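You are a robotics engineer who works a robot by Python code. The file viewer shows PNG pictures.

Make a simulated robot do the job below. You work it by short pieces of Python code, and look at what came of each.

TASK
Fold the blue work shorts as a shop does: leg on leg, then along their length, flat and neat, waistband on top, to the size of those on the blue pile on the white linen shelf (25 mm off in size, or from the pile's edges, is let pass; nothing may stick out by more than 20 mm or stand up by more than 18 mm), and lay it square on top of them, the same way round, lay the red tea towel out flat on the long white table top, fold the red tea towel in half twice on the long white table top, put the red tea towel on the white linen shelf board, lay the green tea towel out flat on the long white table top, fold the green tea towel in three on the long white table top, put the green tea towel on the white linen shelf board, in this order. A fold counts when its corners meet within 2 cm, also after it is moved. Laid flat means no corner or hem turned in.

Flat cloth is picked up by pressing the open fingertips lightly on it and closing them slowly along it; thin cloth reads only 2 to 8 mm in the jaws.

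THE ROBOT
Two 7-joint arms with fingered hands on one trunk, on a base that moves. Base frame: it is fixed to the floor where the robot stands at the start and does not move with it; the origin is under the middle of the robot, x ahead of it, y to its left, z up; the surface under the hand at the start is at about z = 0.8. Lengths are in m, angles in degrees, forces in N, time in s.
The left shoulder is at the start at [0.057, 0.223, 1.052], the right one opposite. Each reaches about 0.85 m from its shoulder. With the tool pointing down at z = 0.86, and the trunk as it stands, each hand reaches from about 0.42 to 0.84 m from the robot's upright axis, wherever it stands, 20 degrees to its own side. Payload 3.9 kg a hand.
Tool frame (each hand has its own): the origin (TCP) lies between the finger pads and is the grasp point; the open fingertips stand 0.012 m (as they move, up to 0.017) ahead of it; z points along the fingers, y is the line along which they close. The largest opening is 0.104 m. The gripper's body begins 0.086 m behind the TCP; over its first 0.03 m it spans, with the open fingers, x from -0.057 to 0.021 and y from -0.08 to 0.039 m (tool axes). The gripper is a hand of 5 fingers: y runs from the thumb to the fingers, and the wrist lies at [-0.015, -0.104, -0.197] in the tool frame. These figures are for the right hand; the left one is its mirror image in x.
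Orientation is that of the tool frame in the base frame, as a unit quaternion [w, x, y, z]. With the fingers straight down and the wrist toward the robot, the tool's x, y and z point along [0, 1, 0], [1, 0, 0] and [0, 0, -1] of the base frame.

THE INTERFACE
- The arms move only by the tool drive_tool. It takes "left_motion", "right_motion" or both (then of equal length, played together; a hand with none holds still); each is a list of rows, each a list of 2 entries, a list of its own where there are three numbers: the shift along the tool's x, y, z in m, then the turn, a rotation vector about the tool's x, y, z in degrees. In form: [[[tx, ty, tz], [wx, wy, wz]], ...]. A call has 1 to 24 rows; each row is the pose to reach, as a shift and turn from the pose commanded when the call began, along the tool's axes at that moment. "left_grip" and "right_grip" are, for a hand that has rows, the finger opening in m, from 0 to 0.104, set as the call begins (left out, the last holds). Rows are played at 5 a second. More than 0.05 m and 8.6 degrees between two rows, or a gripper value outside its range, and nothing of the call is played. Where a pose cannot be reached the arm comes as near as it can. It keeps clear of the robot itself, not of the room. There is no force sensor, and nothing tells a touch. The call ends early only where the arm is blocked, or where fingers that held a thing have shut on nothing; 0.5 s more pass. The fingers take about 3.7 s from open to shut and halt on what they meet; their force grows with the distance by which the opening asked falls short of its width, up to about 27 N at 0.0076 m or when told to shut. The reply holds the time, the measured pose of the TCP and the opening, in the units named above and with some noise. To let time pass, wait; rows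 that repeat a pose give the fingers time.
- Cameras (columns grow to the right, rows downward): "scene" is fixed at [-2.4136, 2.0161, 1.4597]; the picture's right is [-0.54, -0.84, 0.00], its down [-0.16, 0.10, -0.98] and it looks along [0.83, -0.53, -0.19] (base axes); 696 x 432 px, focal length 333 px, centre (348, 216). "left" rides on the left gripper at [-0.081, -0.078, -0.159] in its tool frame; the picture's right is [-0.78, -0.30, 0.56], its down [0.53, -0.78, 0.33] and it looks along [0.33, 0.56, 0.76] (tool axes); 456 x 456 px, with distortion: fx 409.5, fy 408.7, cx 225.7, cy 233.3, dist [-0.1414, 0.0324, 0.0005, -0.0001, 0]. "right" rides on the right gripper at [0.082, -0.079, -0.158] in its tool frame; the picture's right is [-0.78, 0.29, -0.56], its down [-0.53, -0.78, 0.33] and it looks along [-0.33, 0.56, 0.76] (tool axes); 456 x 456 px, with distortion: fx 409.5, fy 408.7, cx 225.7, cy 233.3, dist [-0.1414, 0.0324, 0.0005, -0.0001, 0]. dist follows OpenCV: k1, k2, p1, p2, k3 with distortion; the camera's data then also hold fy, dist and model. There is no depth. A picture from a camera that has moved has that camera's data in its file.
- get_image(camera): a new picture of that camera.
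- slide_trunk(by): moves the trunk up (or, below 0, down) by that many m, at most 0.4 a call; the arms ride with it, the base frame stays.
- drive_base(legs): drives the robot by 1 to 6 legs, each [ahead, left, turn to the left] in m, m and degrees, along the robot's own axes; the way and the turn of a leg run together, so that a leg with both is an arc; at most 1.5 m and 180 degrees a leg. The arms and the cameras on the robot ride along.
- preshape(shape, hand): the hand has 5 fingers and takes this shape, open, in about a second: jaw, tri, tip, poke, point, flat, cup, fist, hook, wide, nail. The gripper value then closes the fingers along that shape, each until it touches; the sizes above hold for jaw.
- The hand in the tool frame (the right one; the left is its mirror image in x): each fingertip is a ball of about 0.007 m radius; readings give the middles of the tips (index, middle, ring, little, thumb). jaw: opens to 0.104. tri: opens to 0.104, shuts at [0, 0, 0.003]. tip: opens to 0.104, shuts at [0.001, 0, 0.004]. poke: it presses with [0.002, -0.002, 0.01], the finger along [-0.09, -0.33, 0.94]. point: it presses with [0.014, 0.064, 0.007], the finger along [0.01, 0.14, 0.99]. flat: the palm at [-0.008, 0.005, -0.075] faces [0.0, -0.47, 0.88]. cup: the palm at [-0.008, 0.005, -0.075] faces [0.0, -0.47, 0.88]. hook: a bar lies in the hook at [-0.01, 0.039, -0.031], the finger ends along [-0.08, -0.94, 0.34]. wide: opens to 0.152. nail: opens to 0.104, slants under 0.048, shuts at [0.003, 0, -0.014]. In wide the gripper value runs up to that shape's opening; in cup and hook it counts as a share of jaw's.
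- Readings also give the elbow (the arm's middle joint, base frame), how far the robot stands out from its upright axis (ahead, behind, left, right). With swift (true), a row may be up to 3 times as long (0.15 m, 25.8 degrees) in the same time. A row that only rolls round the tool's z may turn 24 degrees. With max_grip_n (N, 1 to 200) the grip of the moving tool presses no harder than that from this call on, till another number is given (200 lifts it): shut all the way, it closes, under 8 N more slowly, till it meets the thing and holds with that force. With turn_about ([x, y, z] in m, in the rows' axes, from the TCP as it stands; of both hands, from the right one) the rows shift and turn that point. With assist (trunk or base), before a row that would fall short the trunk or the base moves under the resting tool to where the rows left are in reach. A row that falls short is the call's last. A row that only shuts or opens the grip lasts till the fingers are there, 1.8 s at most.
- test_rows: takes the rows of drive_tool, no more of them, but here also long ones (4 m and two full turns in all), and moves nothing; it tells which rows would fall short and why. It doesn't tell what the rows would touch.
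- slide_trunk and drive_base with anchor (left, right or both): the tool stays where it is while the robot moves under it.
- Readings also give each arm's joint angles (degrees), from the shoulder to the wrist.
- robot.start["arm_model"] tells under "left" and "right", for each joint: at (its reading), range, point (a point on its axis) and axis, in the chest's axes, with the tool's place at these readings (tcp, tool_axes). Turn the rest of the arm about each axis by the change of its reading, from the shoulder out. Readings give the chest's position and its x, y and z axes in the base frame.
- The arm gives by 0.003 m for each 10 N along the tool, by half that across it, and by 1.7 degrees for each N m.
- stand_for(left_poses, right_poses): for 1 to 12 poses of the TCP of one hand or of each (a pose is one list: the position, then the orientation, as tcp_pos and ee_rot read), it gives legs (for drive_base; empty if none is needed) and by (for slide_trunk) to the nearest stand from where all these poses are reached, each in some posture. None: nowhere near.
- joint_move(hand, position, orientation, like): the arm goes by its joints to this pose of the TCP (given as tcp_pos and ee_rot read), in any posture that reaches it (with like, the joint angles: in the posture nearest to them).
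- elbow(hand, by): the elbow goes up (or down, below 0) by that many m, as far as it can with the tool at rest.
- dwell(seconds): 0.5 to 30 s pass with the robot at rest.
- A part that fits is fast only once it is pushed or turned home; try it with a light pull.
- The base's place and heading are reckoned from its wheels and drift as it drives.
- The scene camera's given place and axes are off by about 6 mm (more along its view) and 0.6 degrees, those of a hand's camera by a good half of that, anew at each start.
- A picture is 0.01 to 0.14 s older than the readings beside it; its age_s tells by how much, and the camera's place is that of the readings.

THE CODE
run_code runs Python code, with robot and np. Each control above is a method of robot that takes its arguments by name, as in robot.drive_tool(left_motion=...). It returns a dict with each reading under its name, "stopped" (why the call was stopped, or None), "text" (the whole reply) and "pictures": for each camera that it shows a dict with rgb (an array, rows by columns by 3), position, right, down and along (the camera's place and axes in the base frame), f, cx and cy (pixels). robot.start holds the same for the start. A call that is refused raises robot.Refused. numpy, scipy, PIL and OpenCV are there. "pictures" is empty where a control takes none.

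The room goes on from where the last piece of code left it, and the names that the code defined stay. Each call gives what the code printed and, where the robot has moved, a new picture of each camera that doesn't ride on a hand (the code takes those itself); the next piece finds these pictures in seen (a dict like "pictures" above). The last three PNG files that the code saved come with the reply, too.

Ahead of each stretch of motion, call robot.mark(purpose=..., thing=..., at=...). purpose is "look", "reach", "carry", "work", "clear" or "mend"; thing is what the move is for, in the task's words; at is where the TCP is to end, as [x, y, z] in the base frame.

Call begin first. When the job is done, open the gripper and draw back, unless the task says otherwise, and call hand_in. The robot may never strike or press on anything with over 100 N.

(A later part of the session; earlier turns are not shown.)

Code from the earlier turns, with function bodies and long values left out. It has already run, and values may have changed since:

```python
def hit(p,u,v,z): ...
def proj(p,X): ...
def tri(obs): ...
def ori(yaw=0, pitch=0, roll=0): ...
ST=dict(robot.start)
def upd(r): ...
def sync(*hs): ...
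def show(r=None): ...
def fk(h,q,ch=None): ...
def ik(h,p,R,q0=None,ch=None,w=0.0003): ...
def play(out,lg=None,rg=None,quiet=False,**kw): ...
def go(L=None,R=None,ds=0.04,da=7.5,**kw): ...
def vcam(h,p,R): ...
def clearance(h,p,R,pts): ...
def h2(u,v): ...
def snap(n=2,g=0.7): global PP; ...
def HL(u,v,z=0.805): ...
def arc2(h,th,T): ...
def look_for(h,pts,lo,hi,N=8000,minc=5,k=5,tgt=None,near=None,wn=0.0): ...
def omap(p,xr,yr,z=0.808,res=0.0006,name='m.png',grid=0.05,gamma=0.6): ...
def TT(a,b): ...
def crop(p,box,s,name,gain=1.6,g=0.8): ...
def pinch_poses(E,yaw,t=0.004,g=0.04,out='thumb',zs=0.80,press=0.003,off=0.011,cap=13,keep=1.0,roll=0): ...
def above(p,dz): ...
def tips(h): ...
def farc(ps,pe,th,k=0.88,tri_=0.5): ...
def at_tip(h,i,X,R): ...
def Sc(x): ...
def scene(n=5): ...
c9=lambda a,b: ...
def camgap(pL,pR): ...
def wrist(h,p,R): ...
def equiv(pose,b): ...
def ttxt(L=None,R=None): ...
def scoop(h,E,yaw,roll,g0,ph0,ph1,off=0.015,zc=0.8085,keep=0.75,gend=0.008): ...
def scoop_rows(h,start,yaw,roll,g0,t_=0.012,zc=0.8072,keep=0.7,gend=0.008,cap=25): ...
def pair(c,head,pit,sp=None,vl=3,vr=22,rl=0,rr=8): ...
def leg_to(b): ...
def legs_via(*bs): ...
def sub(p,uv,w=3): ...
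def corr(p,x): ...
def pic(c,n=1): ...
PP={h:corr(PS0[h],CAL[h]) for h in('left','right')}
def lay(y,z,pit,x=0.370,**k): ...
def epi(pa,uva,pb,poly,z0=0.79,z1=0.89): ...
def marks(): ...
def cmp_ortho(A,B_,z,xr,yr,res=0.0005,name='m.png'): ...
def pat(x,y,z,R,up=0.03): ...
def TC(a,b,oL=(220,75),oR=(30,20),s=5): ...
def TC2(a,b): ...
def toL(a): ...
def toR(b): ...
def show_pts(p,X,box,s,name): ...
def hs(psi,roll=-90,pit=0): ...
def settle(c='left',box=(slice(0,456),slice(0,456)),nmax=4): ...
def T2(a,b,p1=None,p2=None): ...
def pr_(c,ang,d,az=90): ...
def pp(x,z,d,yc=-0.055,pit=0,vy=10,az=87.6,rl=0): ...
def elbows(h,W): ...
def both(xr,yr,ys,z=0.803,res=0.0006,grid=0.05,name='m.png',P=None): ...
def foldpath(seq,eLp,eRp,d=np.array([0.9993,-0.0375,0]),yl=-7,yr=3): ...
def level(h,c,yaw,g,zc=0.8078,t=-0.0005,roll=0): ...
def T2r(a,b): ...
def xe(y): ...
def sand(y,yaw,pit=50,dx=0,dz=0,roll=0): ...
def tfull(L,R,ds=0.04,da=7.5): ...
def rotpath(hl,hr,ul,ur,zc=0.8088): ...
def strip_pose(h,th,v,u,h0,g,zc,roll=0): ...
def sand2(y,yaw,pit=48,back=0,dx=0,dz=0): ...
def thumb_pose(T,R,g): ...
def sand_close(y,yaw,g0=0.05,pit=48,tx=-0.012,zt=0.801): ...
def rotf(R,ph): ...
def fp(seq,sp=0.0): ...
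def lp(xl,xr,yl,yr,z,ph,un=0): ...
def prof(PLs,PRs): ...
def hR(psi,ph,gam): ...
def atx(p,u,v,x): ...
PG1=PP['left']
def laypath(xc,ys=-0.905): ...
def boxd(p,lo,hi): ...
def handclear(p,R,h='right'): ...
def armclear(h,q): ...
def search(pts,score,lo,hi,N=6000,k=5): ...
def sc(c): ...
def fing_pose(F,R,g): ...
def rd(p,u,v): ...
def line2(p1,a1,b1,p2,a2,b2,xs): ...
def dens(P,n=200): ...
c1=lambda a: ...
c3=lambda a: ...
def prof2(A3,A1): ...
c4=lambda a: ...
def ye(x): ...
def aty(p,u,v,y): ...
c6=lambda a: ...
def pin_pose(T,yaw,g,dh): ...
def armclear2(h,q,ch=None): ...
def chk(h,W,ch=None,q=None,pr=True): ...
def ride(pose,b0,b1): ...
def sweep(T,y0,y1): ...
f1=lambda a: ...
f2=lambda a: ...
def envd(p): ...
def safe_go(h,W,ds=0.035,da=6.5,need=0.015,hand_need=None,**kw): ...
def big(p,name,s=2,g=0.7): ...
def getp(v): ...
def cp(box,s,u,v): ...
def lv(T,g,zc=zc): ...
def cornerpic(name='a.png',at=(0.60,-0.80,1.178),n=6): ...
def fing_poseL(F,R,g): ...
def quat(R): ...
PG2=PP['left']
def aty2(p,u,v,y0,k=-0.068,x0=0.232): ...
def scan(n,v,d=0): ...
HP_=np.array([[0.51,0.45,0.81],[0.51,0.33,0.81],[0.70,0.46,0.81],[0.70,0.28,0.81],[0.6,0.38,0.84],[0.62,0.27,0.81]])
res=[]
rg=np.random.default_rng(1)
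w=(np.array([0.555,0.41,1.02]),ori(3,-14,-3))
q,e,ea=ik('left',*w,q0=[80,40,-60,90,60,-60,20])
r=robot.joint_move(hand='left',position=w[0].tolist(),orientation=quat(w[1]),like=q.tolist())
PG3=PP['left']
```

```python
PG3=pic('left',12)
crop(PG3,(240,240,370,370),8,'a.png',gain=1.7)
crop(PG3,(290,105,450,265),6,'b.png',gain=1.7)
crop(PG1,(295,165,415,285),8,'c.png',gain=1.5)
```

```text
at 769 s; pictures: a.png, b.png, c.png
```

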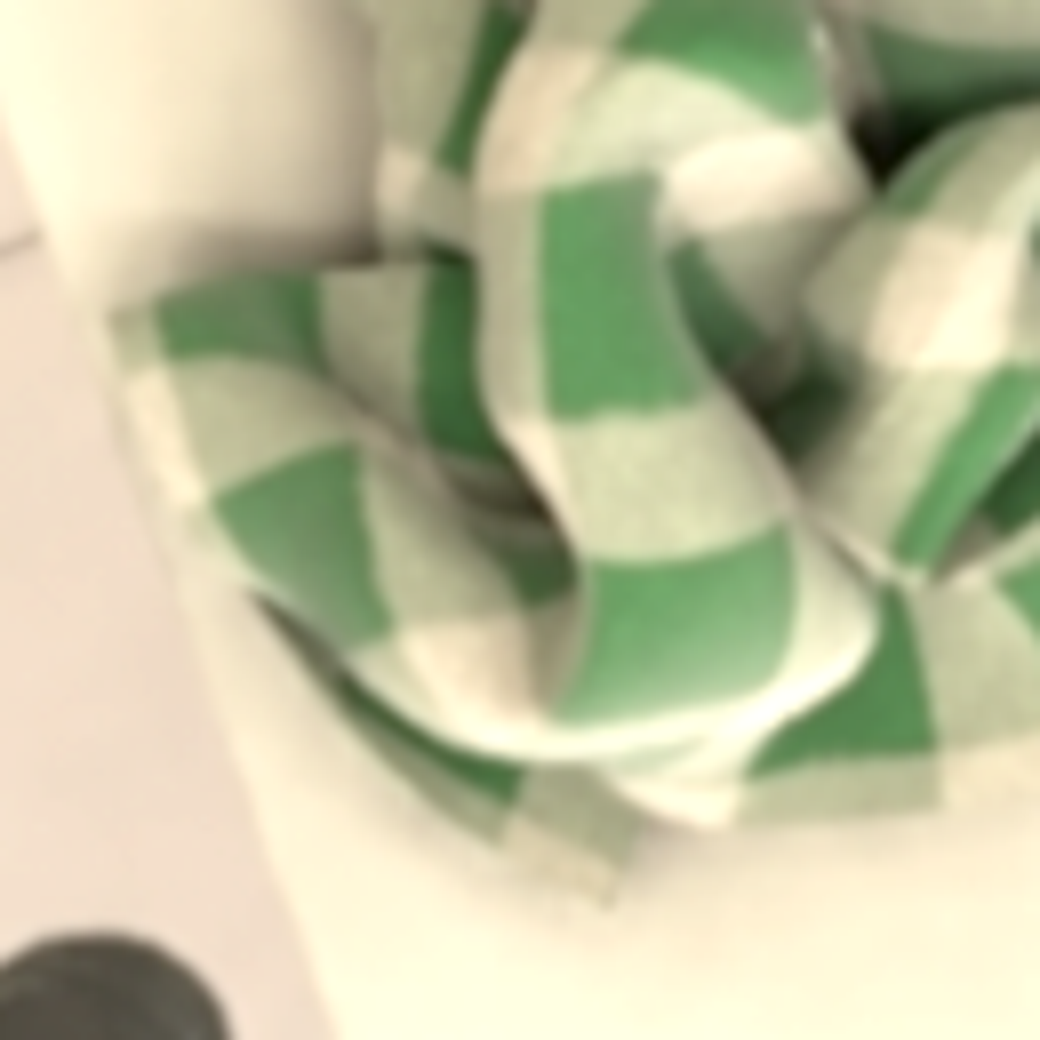

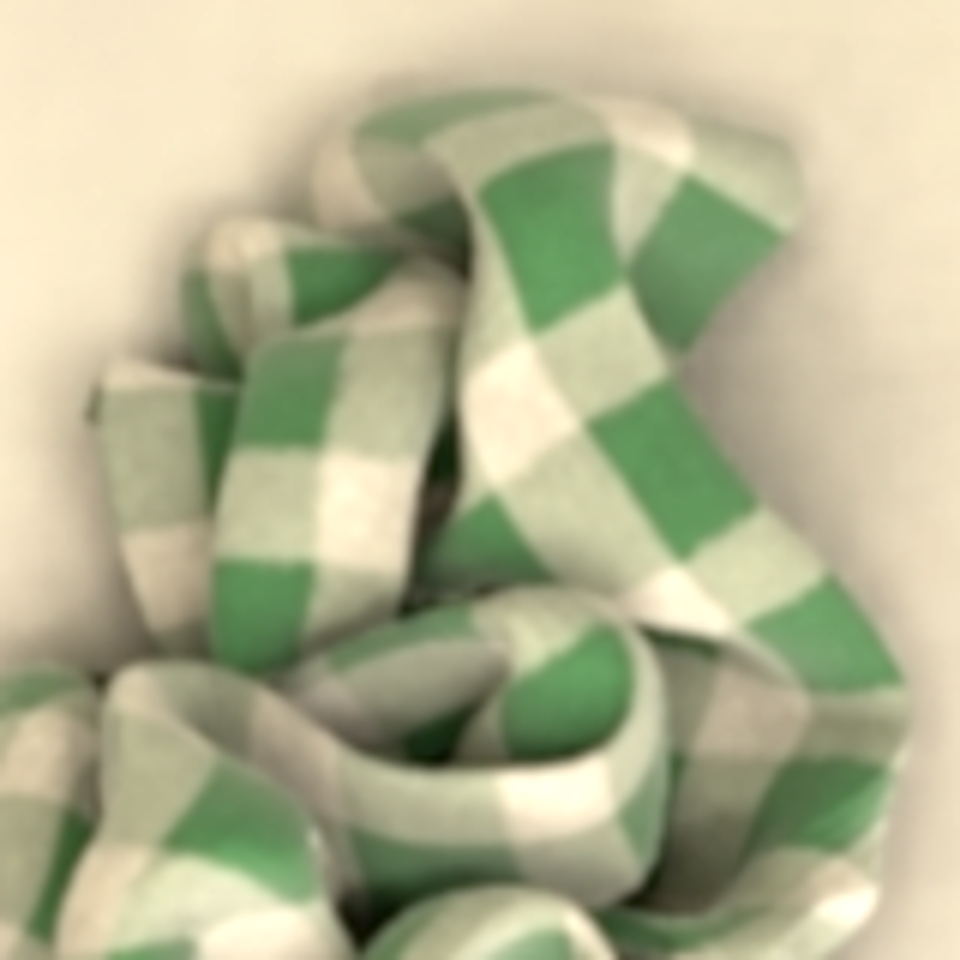

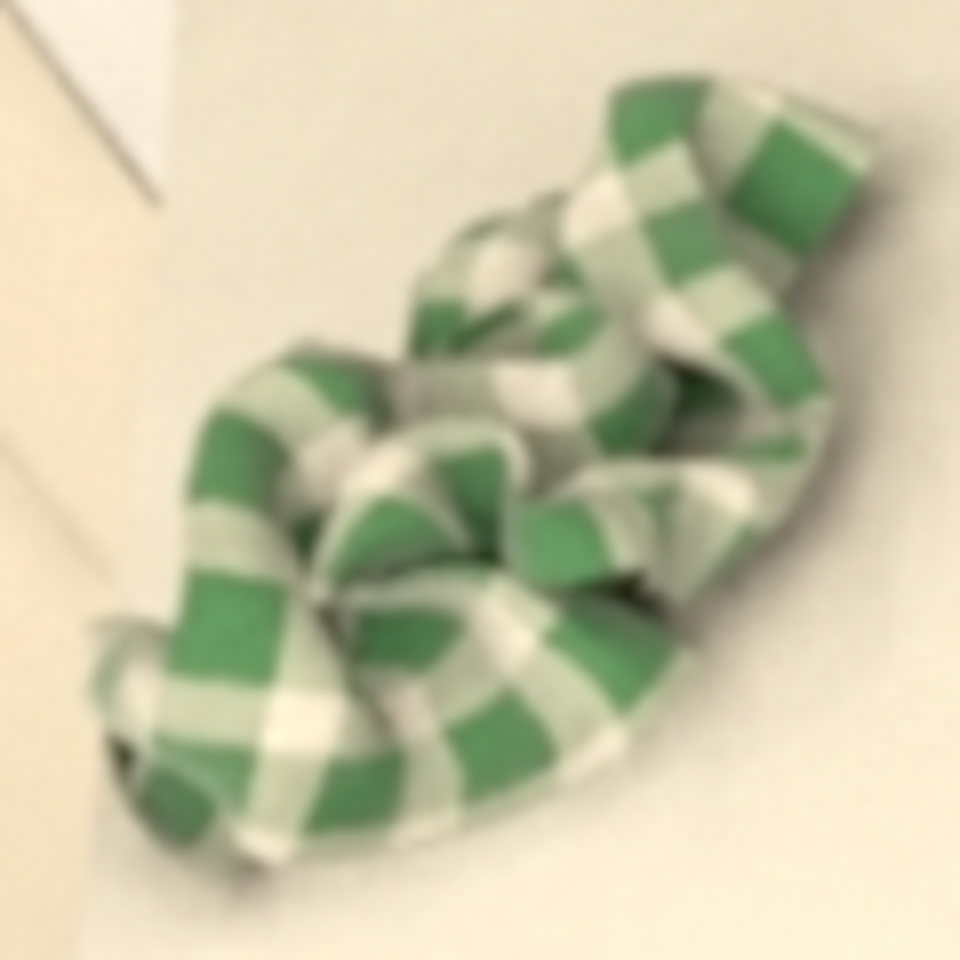

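```python
c3=lambda u,v:(PG3,*cp((240,240),8,u,v));c1=lambda u,v:(PG1,*cp((295,165),8,u,v))
print('corner1',tri([c3(108,315),c1(88,620)]))
print('corner2',tri([c3(610,905),c1(240,880)]))
print('ridge green',tri([c3(540,418),c1(190,500)]),tri([c3(590,562),c1(182,570)]))
for z in (0.803,0.815,0.83): print(z,hit(*c3(108,315),z).round(3),hit(*c3(212,500),z).round(3),hit(*c3(320,268),z).round(3))
print('left edge',HL(500,545,0.801),HL(400,285,0.801),HL(610,870,0.801))
crop(PG2,(380,385,456,456),10,'a.png',gain=1.6)
print(np.round(PG2['position'],3))
```

```text
corner1 (array([0.60354863, 0.4612497 , 0.82275125]), [0.0058, 0.0058])
corner2 (array([0.51742876, 0.4363861 , 0.80293042]), [0.0019, 0.0019])
ridge green (array([0.56344445, 0.40799173, 0.86580909]), [0.0042, 0.0042]) (array([0.54844626, 0.41193771, 0.86047617]), [0.0053, 0.0053])
0.803 [0.609 0.462 0.803] [0.582 0.459 0.803] [0.602 0.434 0.803]
0.815 [0.607 0.458 0.815] [0.58  0.455 0.815] [0.6   0.431 0.815]
0.83 [0.603 0.453 0.83 ] [0.578 0.451 0.83 ] [0.596 0.427 0.83 ]
left edge [0.6177 0.4627 0.801 ] [0.7834 0.4541 0.801 ] [0.4522 0.4779 0.801 ]
[0.418 0.258 1.549]
at 769 s; pictures: a.png
```

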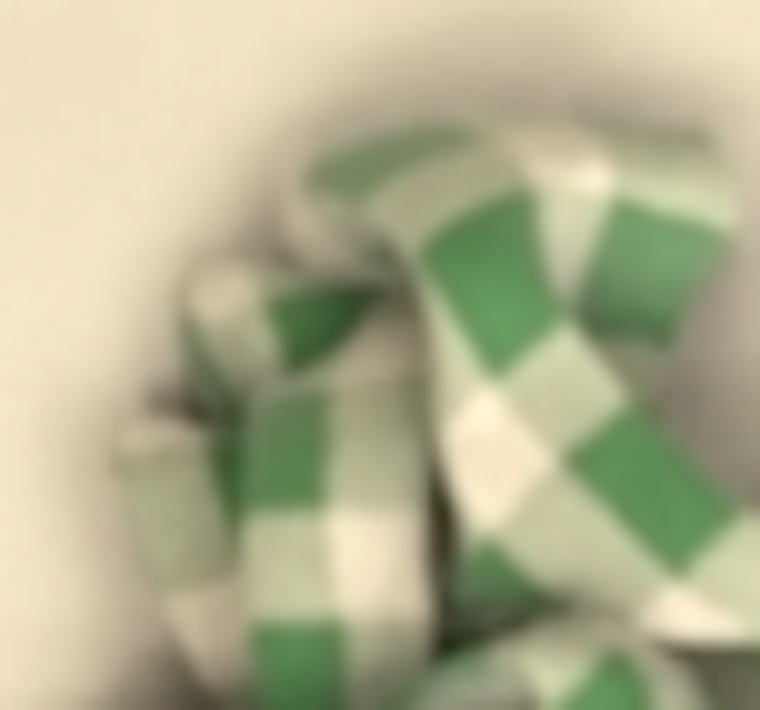

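```python
for B in [ST['robot x, y, heading'],(0.04,0.17,-3.3),(0.02,0.24,-3.3),(0.07,0.17,-3.3)]:
    print(np.round(B,2))
    for yaw in (-55,-70,-85):
        R=ori(yaw,48,0);hd=np.array([np.cos(np.radians(yaw)),np.sin(np.radians(yaw)),0])
        g_=(np.array([0.592,0.447,0.815]),R);pre=(g_[0]-hd*0.06+[0,0,0.02],R)
        print('  ',yaw,[ (ik('left',*equiv(x,B))[:2]) for x in (pre,g_)],tfull([equiv(pre,B),equiv(g_,B)],None)[:60])
```

```text
[-0.05  0.17 -3.3 ]
   -55 [(array([ 66.,  52., -99.,  42.,  23.,  65.,  56.]), 0.0), (array([  66.,   42., -100.,   33.,   24.,   65.,   56.]), 0.0)] every row is in reach
   -70 [(array([  62.,   34.,  -33.,    7.,  130.,  -91., -112.]), 0.016), (array([  62.,   28.,  -34.,    7.,  132.,  -86., -114.]), 0.0158)] left hand would fall short: row 12, 13, 14, 15 (row 12: the 
   -85 [(array([  67.,   34.,  -66.,    7.,  155.,  -94., -115.]), 0.0447), (array([  66.,   29.,  -62.,    7.,  152.,  -91., -116.]), 0.0382)] left hand would fall short: row 11, 12, 13, 14, 15, 16 (row 
[ 0.04  0.17 -3.3 ]
   -55 [(array([ 56.,  69., -89.,  70.,  21.,  56.,  49.]), 0.0), (array([ 60.,  61., -95.,  66.,  25.,  52.,  45.]), 0.0)] every row is in reach
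   -70 [(array([ 36.,  41.,  -8.,  42., 124., -91., -99.]), 0.0), (array([  37.,   38.,  -18.,   44.,  129.,  -82., -101.]), 0.0)] every row is in reach
   -85 [(array([  62.,   37.,  -49.,    7.,  141., -107., -116.]), 0.0145), (array([  62.,   32.,  -62.,    7.,  153., -103., -118.]), 0.0068)] left hand would fall short: row 13, 14, 15, 16 (row 13: the 
[ 0.02  0.24 -3.3 ]
   -55 [(array([ 61.,  65., -94.,  76.,  26.,  46.,  44.]), 0.0), (array([ 61.,  55., -94.,  71.,  28.,  43.,  42.]), 0.0)] every row is in reach
   -70 [(array([  38.,   44.,  -31.,   52.,  141.,  -74., -101.]), 0.0), (array([ 37.,  34., -21.,  51., 128., -73., -98.]), 0.0)] every row is in reach
   -85 [(array([  64.,   31.,  -64.,    7.,  154., -103., -116.]), 0.0064), (array([  63.,   25.,  -58.,    7.,  149.,  -98., -116.]), 0.002)] left hand would fall short: row 14, 15, 16 (row 14: the arm 
[ 0.07  0.17 -3.3 ]
   -55 [(array([ 57.,  74., -94.,  76.,  25.,  56.,  44.]), 0.0), (array([ 57.,  66., -92.,  74.,  26.,  50.,  42.]), 0.0)] every row is in reach
   -70 [(array([  29.,   51.,  -22.,   53.,  143.,  -82., -102.]), 0.0), (array([ 28.,  38.,  -8.,  55., 124., -82., -97.]), 0.0)] every row is in reach
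   -85 [(array([  61.,   38.,  -62.,    7.,  153., -111., -118.]), 0.0038), (array([  50.,   37.,  -37.,   26.,  136., -100., -111.]), 0.0)] left hand would fall short: row 14 (row 14: the arm is stret
at 769 s; pictures: scene
```

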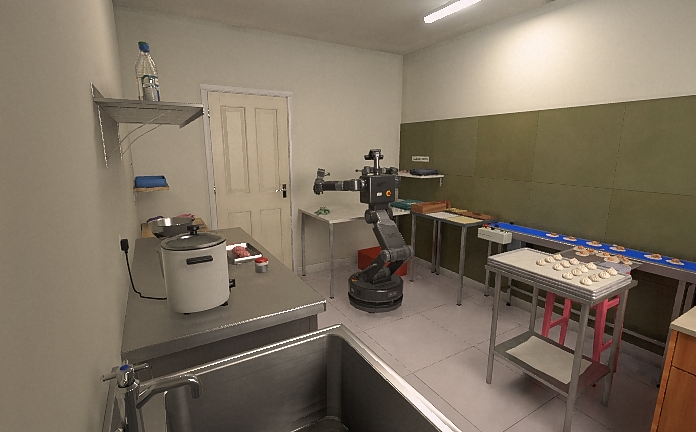

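```python
robot.mark(purpose='reach',thing='green tea towel',at=[0.592,0.447,0.815])
R=ori(-55,45,0);hd=np.array([np.cos(np.radians(-55)),np.sin(np.radians(-55)),0])
pre=(np.array([0.592,0.447,0.815])-hd*0.07+[0,0,0.045],R)
print(clearance('left',*pre,np.array([[0.605,0.456,0.82],[0.58,0.455,0.83]])),proj(vcam('left',*pre),np.array([[0.605,0.456,0.82]]))*2)
W=[(np.array([0.55,0.49,0.93]),ori(-35,22,0)),pre];print(tfull(W,None))
r=go(L=W,lg=0.04)
snap(8);PG4=PP['left']
u,v=proj(PG4,np.array([[0.59,0.45,0.82]]))[0];boxg=(int(u)-70,int(v)-80,int(u)+90,int(v)+70);print(boxg);crop(PG4,boxg,6,'a.png',gain=1.5)
```

```text
47.53489 [[530.61927732 625.88379876]]
every row is in reach
t 772.2 stop None base [-0.0477, 0.1726, -3.3] chest [-0.0613, 0.1692, 1.1533] trunk [-0.268, 0.123]
  left [0.5514 0.5046 0.8603] err [-0.0004  0.0003  0.0003] 0.3 gap 0.04 q [39.8, 48.7, -28.3, 51.4, 140.6, -64.2, -95.9]
  right [ 0.45   -0.0446  1.1652] err [ 0.0009  0.0001 -0.0011] 0.1 gap 0.0408 q [108.4, 37.2, -85.0, 123.6, 31.9, -115.2, 91.6]
(210, 224, 370, 374)
at 772 s; pictures: scene, h.png, a.png
```

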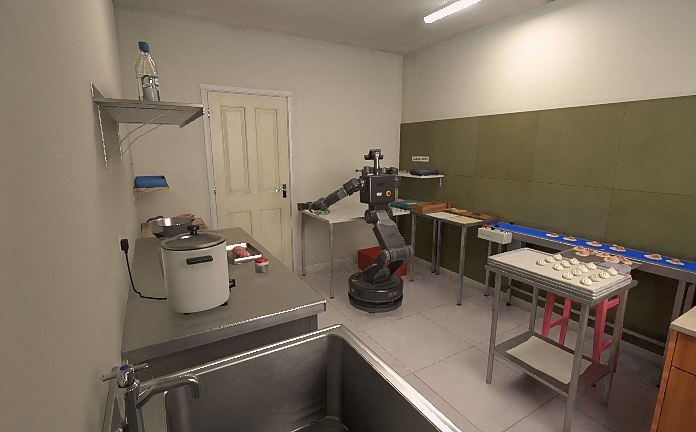

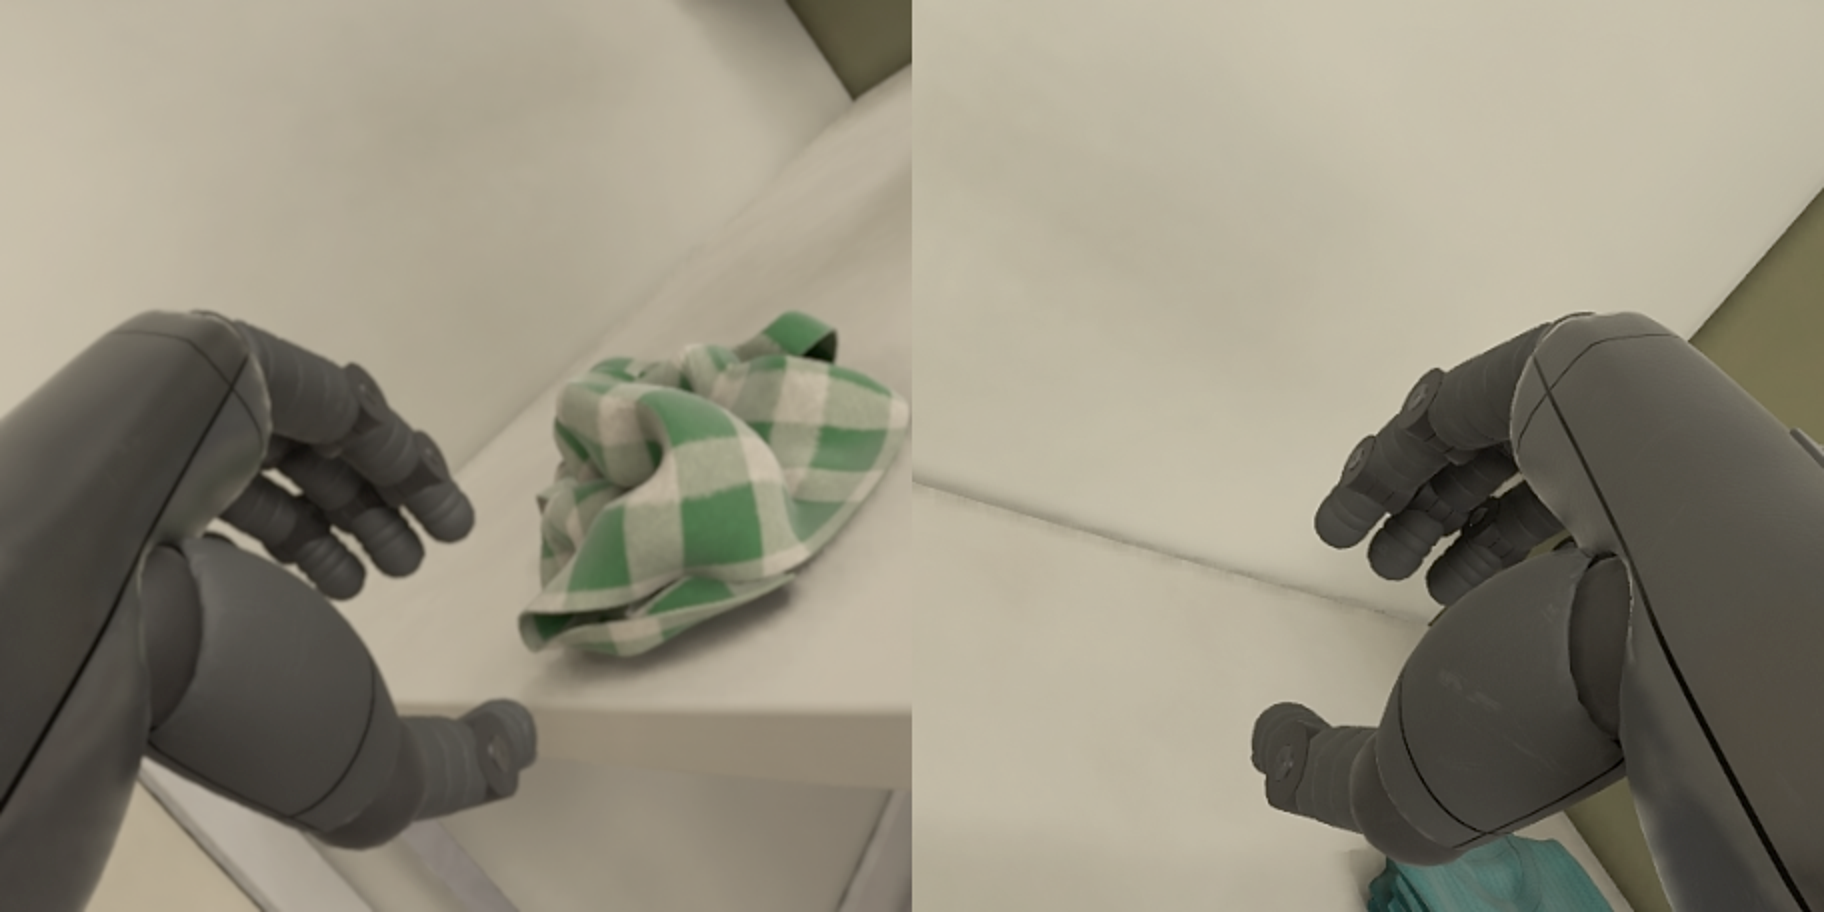

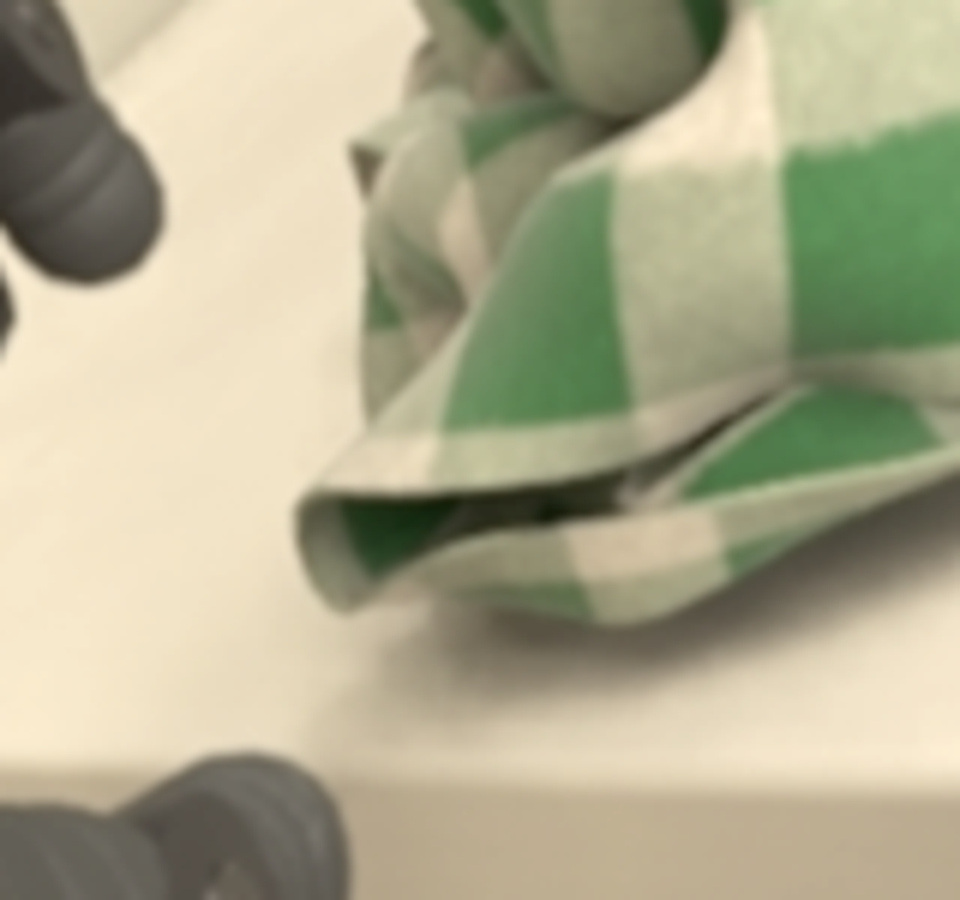

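```python
crop(PG4,(310,230,440,340),8,'a.png',gain=1.5)
c4=lambda u,v:(PG4,*h2(u,v))
print('corner2',tri([c3(610,907),c4(795,578)]))
print('fold tip',tri([c3(108,315),c4(535,652)]))
print('lower w/g',tri([c3(505,845),c4(733,596)]))
print('upper hem white sq',tri([c3(725,828),c4(810,552)]),tri([c3(600,768),c4(762,578)]))
print('upper hem white1',tri([c3(195,520),c4(566,610)]))
```

```text
corner2 (array([0.51786768, 0.43425559, 0.80468919]), [0.0002, 0.0002])
fold tip (array([0.6067016 , 0.45817346, 0.81109497]), [0.0012, 0.0012])
lower w/g (array([0.53035204, 0.44257271, 0.80882159]), [0.0016, 0.0016])
upper hem white sq (array([0.520835  , 0.41851924, 0.80163439]), [0.0003, 0.0003]) (array([0.53273436, 0.42854595, 0.8029256 ]), [0.0001, 0.0001])
upper hem white1 (array([0.57814754, 0.45605871, 0.82372221]), [0.0007, 0.0007])
at 772 s; pictures: a.png
```

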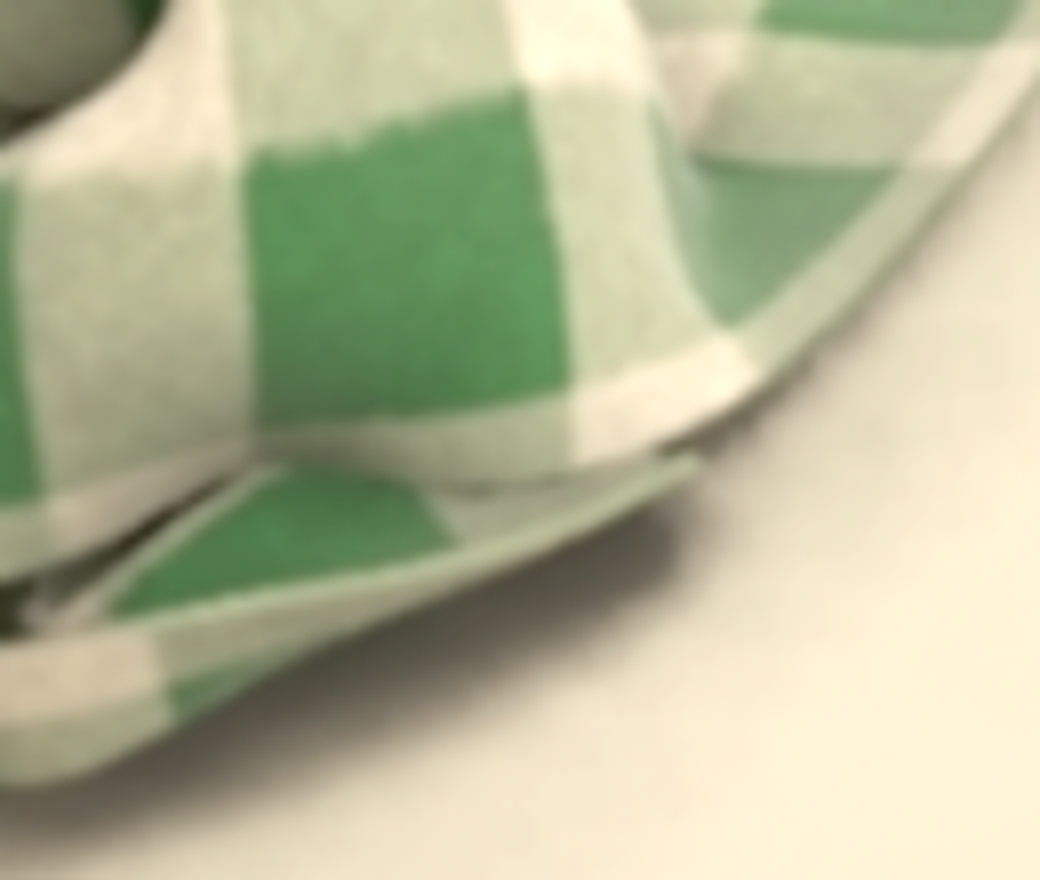

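```python
R=ori(-55,45,0);g0=0.04
T=np.array([0.590,0.449,0.8105])
W=[thumb_pose(T-hd*0.03+[0,0,0.003],R,g0),thumb_pose(T,R,g0)]
print(tfull(W,None))
r=go(L=W,ds=[0.02,0.012],quiet=True)
rows=[thumb_pose(T+hd*0.004*min(i/4,1)+[0,0,0.003*min(i/6,1)],R,max(g0-0.0056*i,0.002)) for i in range(1,10)]
r=play({'left':rows},lg=0.0,max_grip_n=20)
snap(2)
```

```text
every row is in reach
t 776.3 stop None base [-0.0477, 0.1726, -3.3] chest [-0.0613, 0.1688, 1.1531] trunk [-0.268, 0.123]
  left [0.5943 0.4432 0.8225] err [-0.0004  0.001   0.0005] 0.1 gap 0.0 q [46.5, 36.7, -30.1, 39.3, 134.8, -62.9, -99.9]
  right [ 0.4499 -0.0448  1.1653] err [ 0.0008 -0.0001 -0.001 ] 0.1 gap 0.0408 q [108.4, 37.2, -85.0, 123.6, 31.9, -115.3, 91.6]
at 777 s; pictures: scene, h.png
```

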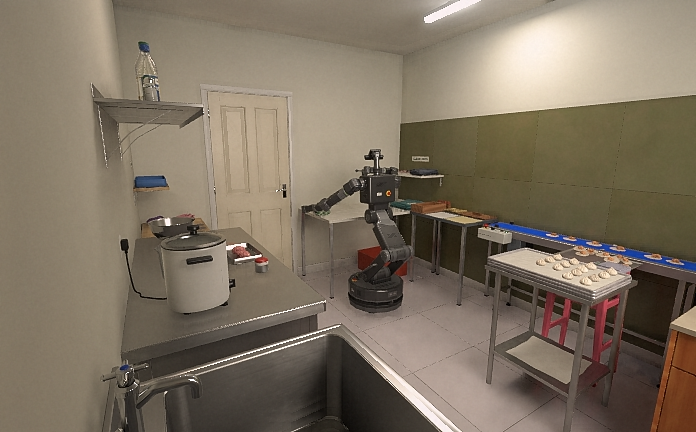

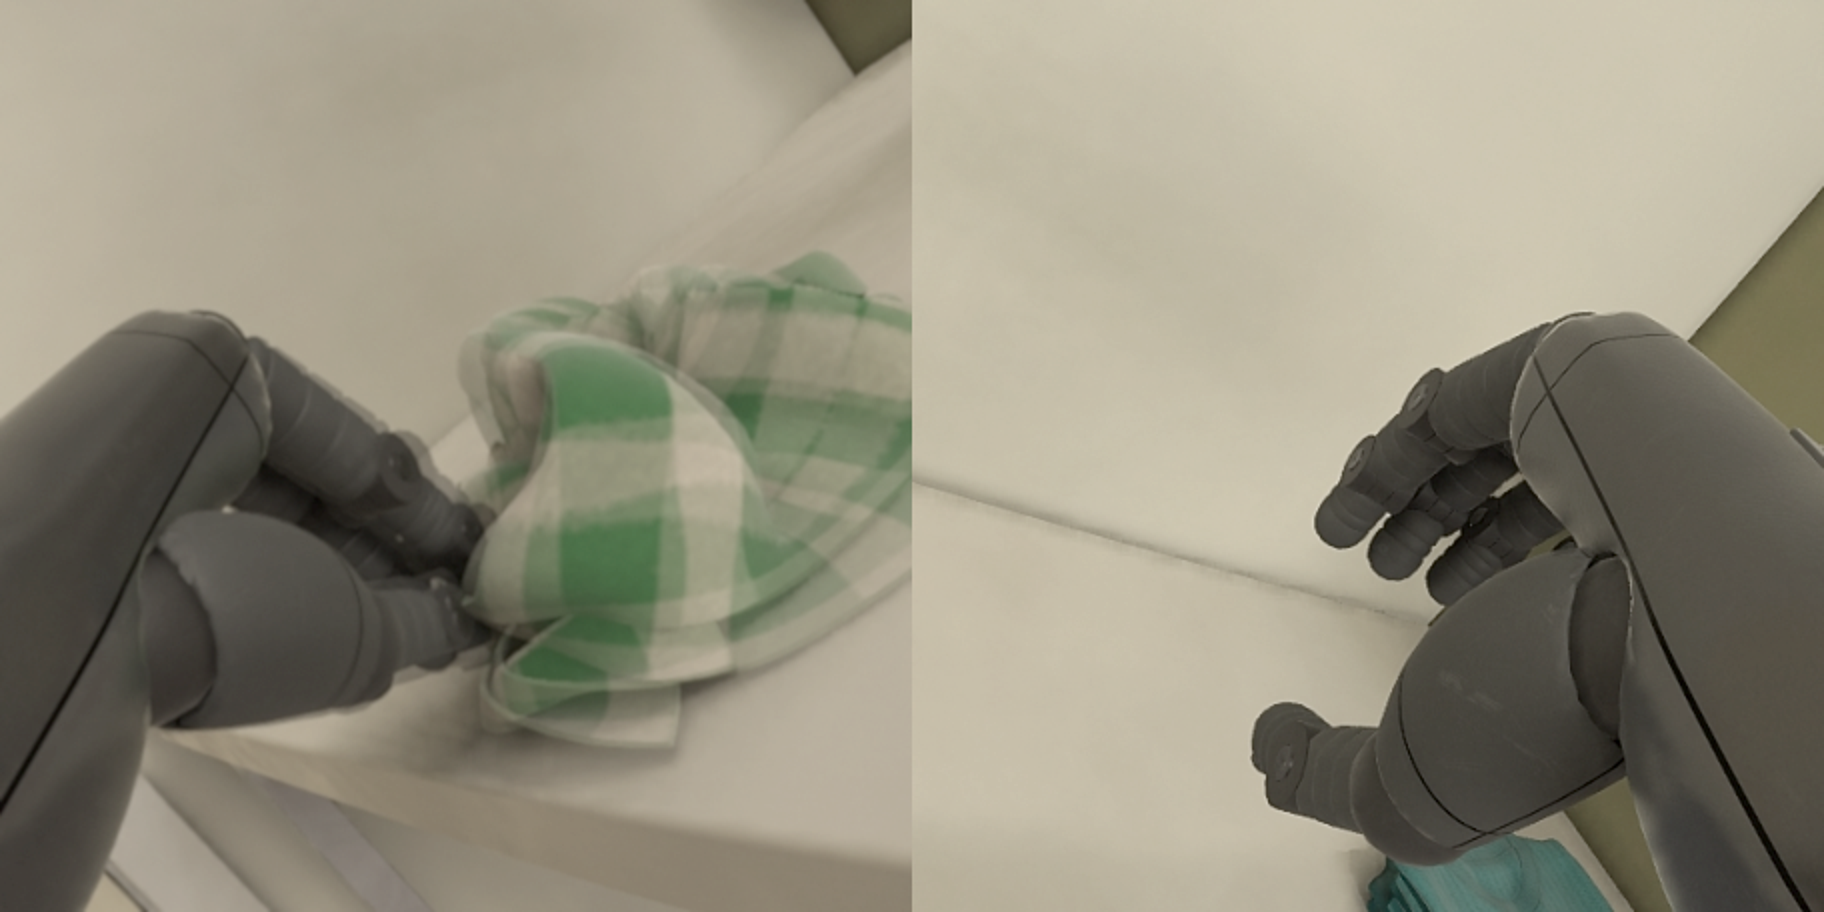

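```python
snap(3);r=robot.test_rows(left_motion=[[[0,0,0],[0,0,0]]]);print(r['text'][:400])
crop(PP['left'],(170,220,400,400),5,'a.png',gain=1.6)
```

```text
every row is in reach
left fingertips at the last pose, as now bent (base frame): [[0.587, 0.43, 0.822], [0.603, 0.445, 0.82], [0.618, 0.458, 0.822], [0.626, 0.473, 0.832], [0.596, 0.439, 0.822]]
at 777 s; pictures: scene, h.png, a.png
```

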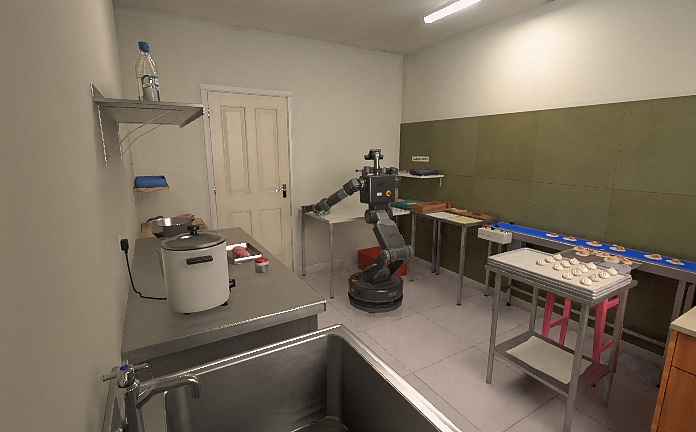

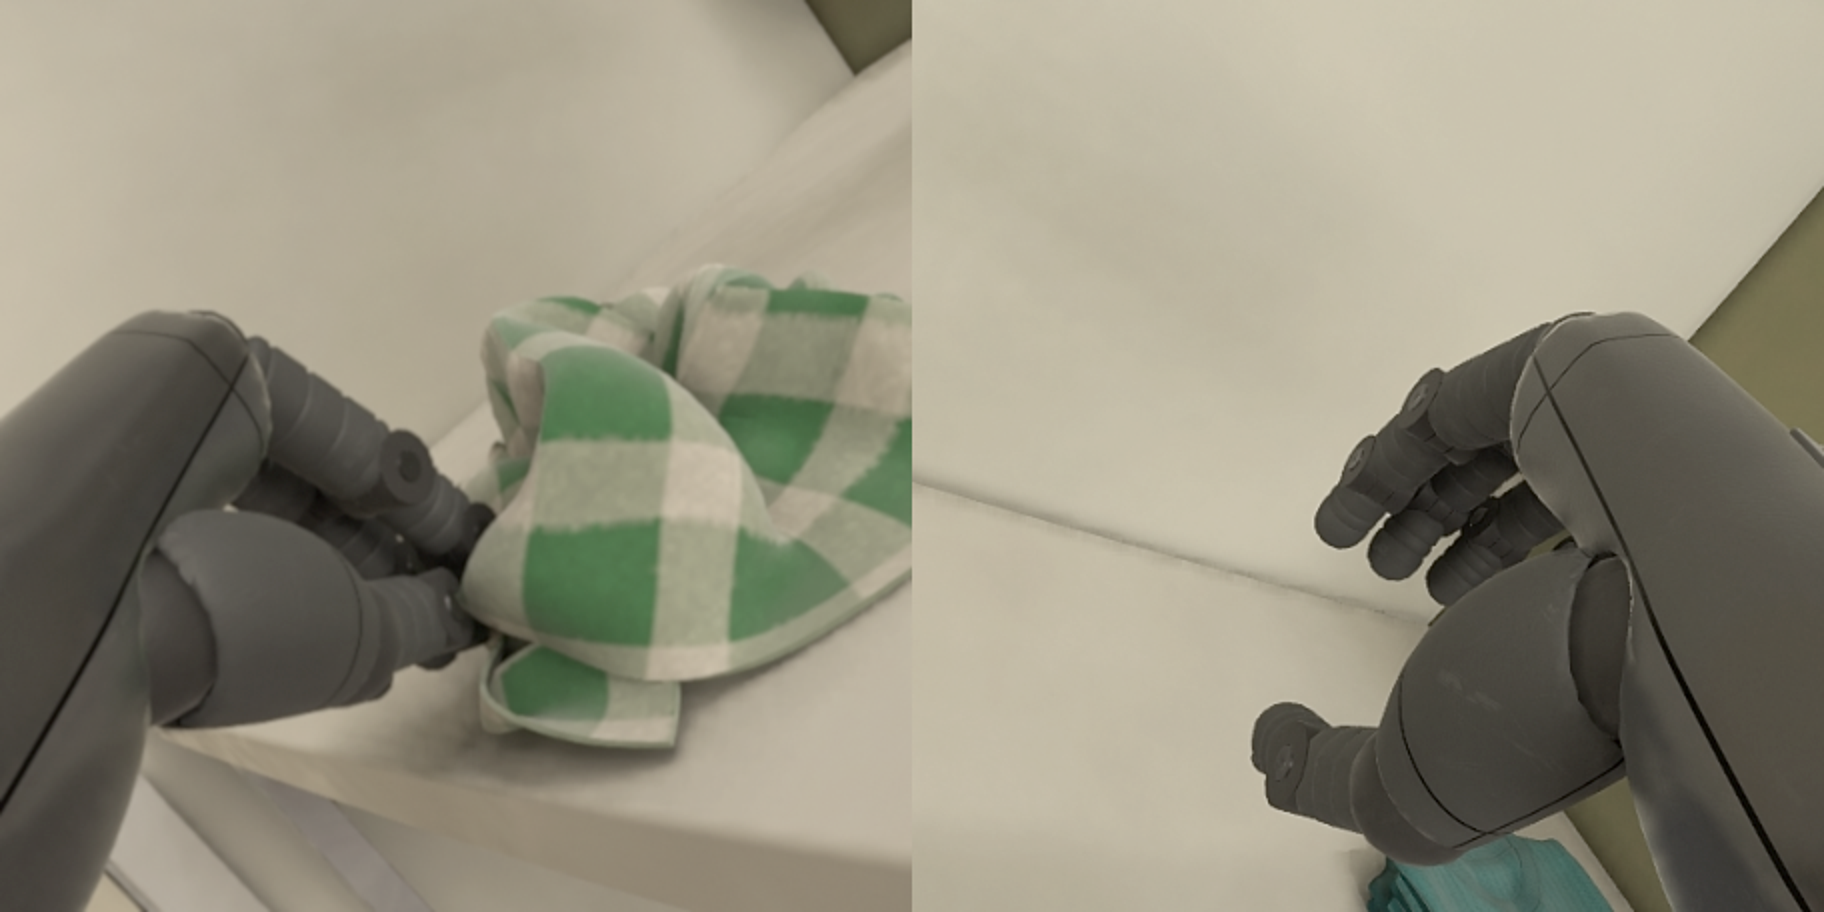

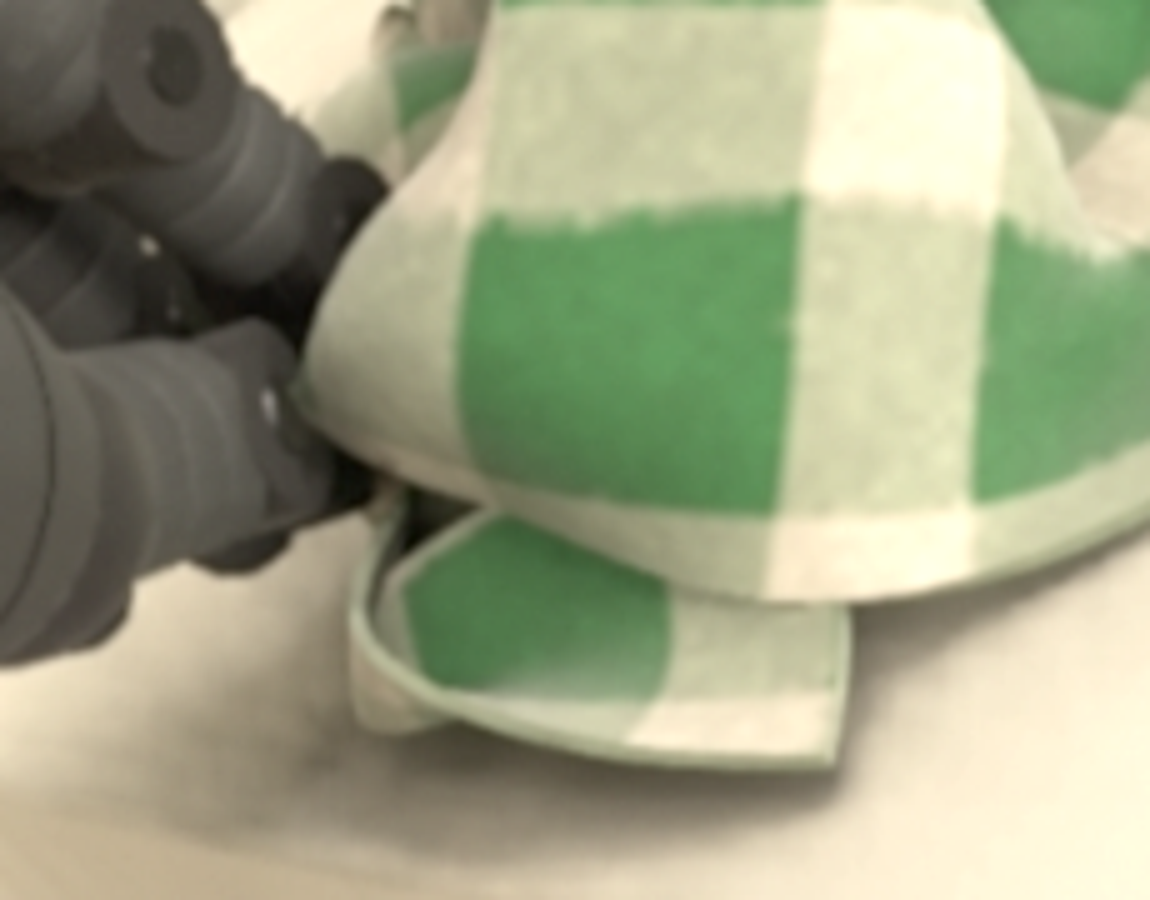

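```python
robot.mark(purpose='work',thing='green tea towel',at=[0.54,0.24,1.36])
W=[(np.array([0.585,0.42,0.90]),ori(-50,38,0)),(np.array([0.57,0.36,1.03]),ori(-38,28,0))]
print(tfull(W+[(np.array([0.54,0.25,1.36]),ori(-10,25,0))],None))
r=go(L=W,ds=[0.018,0.03])
snap(1)
```

```text
every row is in reach
t 779.7 stop None base [-0.0477, 0.1726, -3.3] chest [-0.0614, 0.1686, 1.1528] trunk [-0.268, 0.123]
  left [0.5702 0.3604 1.0304] err [0.0002 0.0004 0.0004] 0.5 gap 0.0 q [75.8, 59.0, -65.2, 95.9, 82.4, -35.3, -0.5]
  right [ 0.45   -0.045   1.1652] err [ 0.0009 -0.0003 -0.0011] 0.1 gap 0.0408 q [108.4, 37.1, -85.0, 123.6, 32.0, -115.3, 91.6]
at 781 s; pictures: scene, h.png
```

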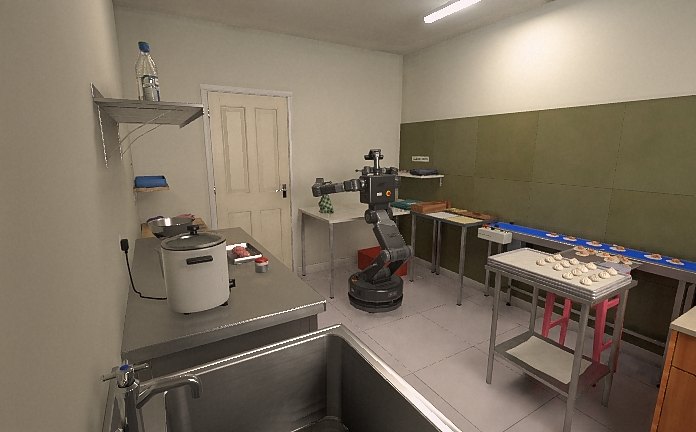

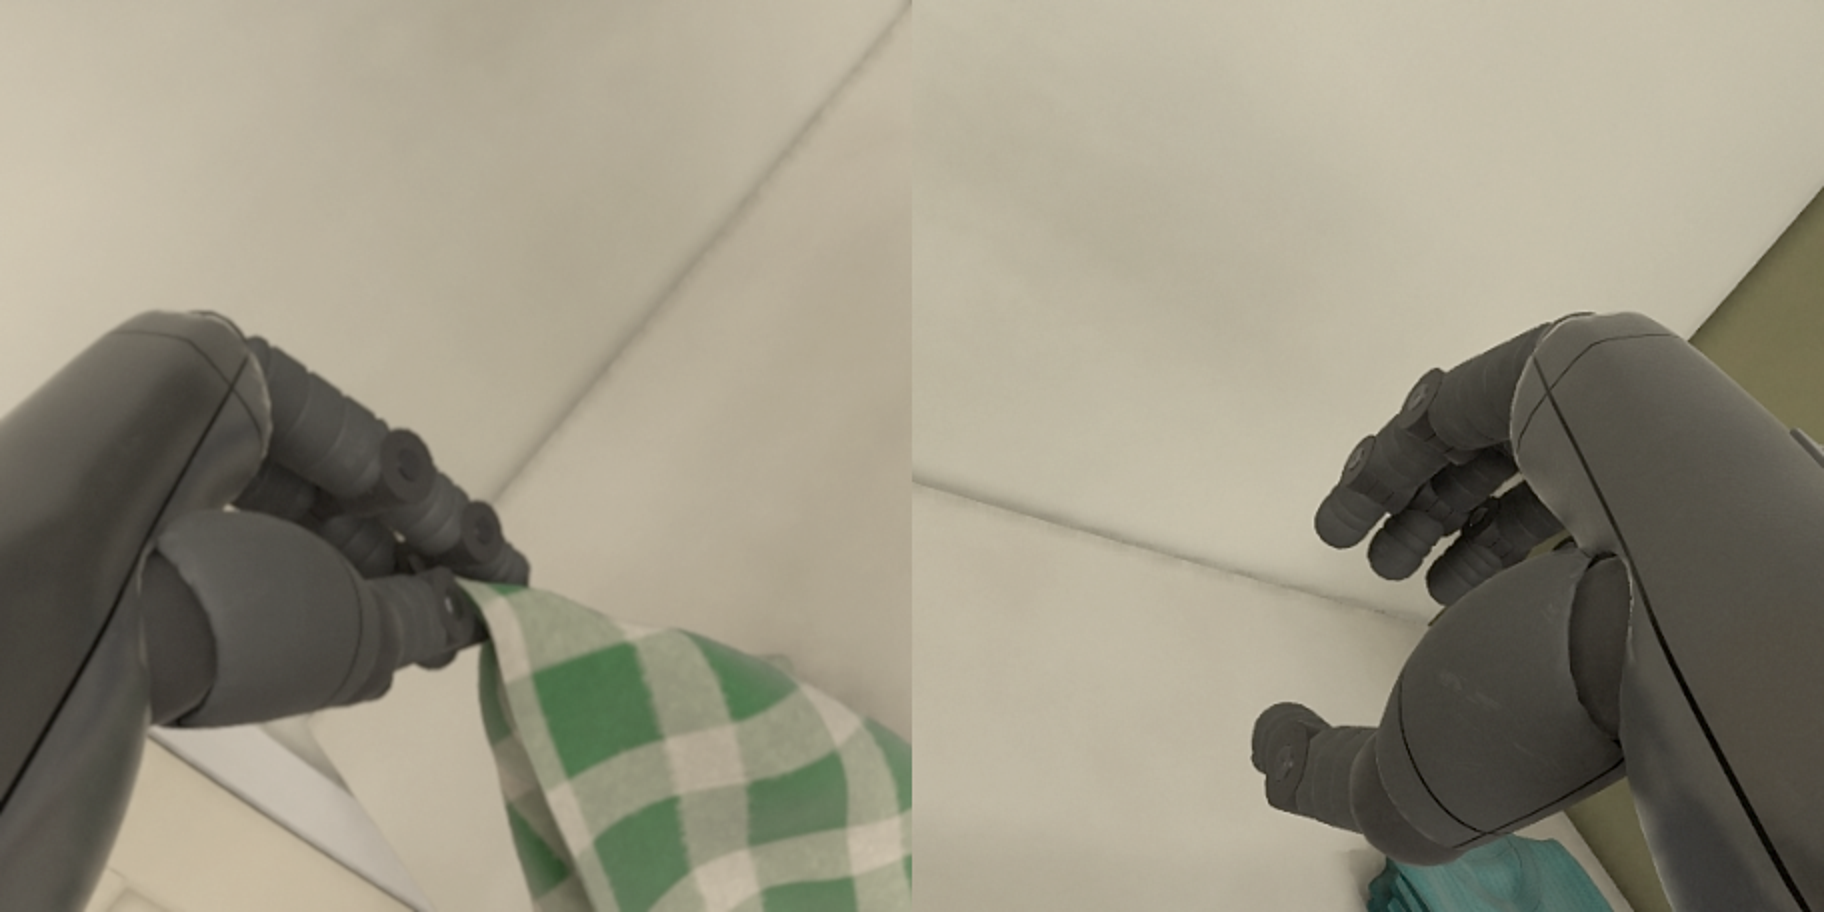

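```python
Lw=(np.array([0.54,0.27,1.36]),ori(30,15,0))
PT=np.array([[0.53,0.26,1.27],[0.50,0.25,1.25],[0.54,0.27,1.35],[0.54,0.27,1.15]])
for pose in [((0.50,0.10,1.25),(-20,-5,55)),((0.47,0.10,1.25),(0,-5,60)),((0.45,0.12,1.27),(10,-5,60)),((0.44,0.12,1.26),(20,10,60)),((0.42,0.14,1.26),(40,30,40)),((0.42,0.14,1.26),(55,45,10))]:
    w=(np.array(pose[0]),ori(*pose[1]));c=vcam('right',*w)
    print(pose,np.round(c['position'],2),np.round(c['along'],2),(proj(c,PT)*2).round().astype(int).tolist(),round(clearance('right',*w,PT[:2])),ik('right',*w)[:2],tfull([Lw],[w])[:70])
```

```text
((0.5, 0.1, 1.25), (-20, -5, 55)) [0.41 0.05 1.41] [ 0.61  0.24 -0.76] [[-72, 599], [-24, 712], [-328, 429], [147, 709]] -36 (array([ 94.,  32., -51.,  99.,  66., -77., 100.]), 0.0) every row is in reach
((0.47, 0.1, 1.25), (0, -5, 60)) [0.4  0.   1.41] [ 0.49  0.49 -0.72] [[84, 404], [102, 504], [-94, 228], [265, 543]] 42 (array([ 88.,  35., -45.,  96.,  85., -69.,  79.]), 0.0) every row is in reach
((0.45, 0.12, 1.27), (10, -5, 60)) [0.4  0.01 1.43] [ 0.4   0.57 -0.72] [[236, 339], [244, 437], [90, 157], [380, 486]] 101 (array([ 89.,  31., -41.,  90.,  93., -74.,  70.]), 0.0) every row is in reach
((0.44, 0.12, 1.26), (20, 10, 60)) [ 0.37 -0.01  1.39] [ 0.45  0.69 -0.56] [[342, 322], [325, 410], [257, 123], [444, 516]] 57 (array([ 84.,  34., -41.,  93., 100., -62.,  49.]), 0.0) every row is in reach
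((0.42, 0.14, 1.26), (40, 30, 40)) [0.33 0.01 1.37] [ 0.52  0.74 -0.41] [[519, 372], [468, 436], [547, 169], [494, 598]] 0 (array([ 88.,  35., -48.,  94., 110., -55.,  18.]), 0.0) every row is in reach
((0.42, 0.14, 1.26), (55, 45, 10)) [0.27 0.03 1.32] [ 0.71  0.68 -0.18] [[475, 456], [416, 492], [569, 293], [348, 665]] 0 (array([ 89.,  40., -52., 106.,  97., -43.,   8.]), 0.0) every row is in reach
at 781 s; pictures: scene
```

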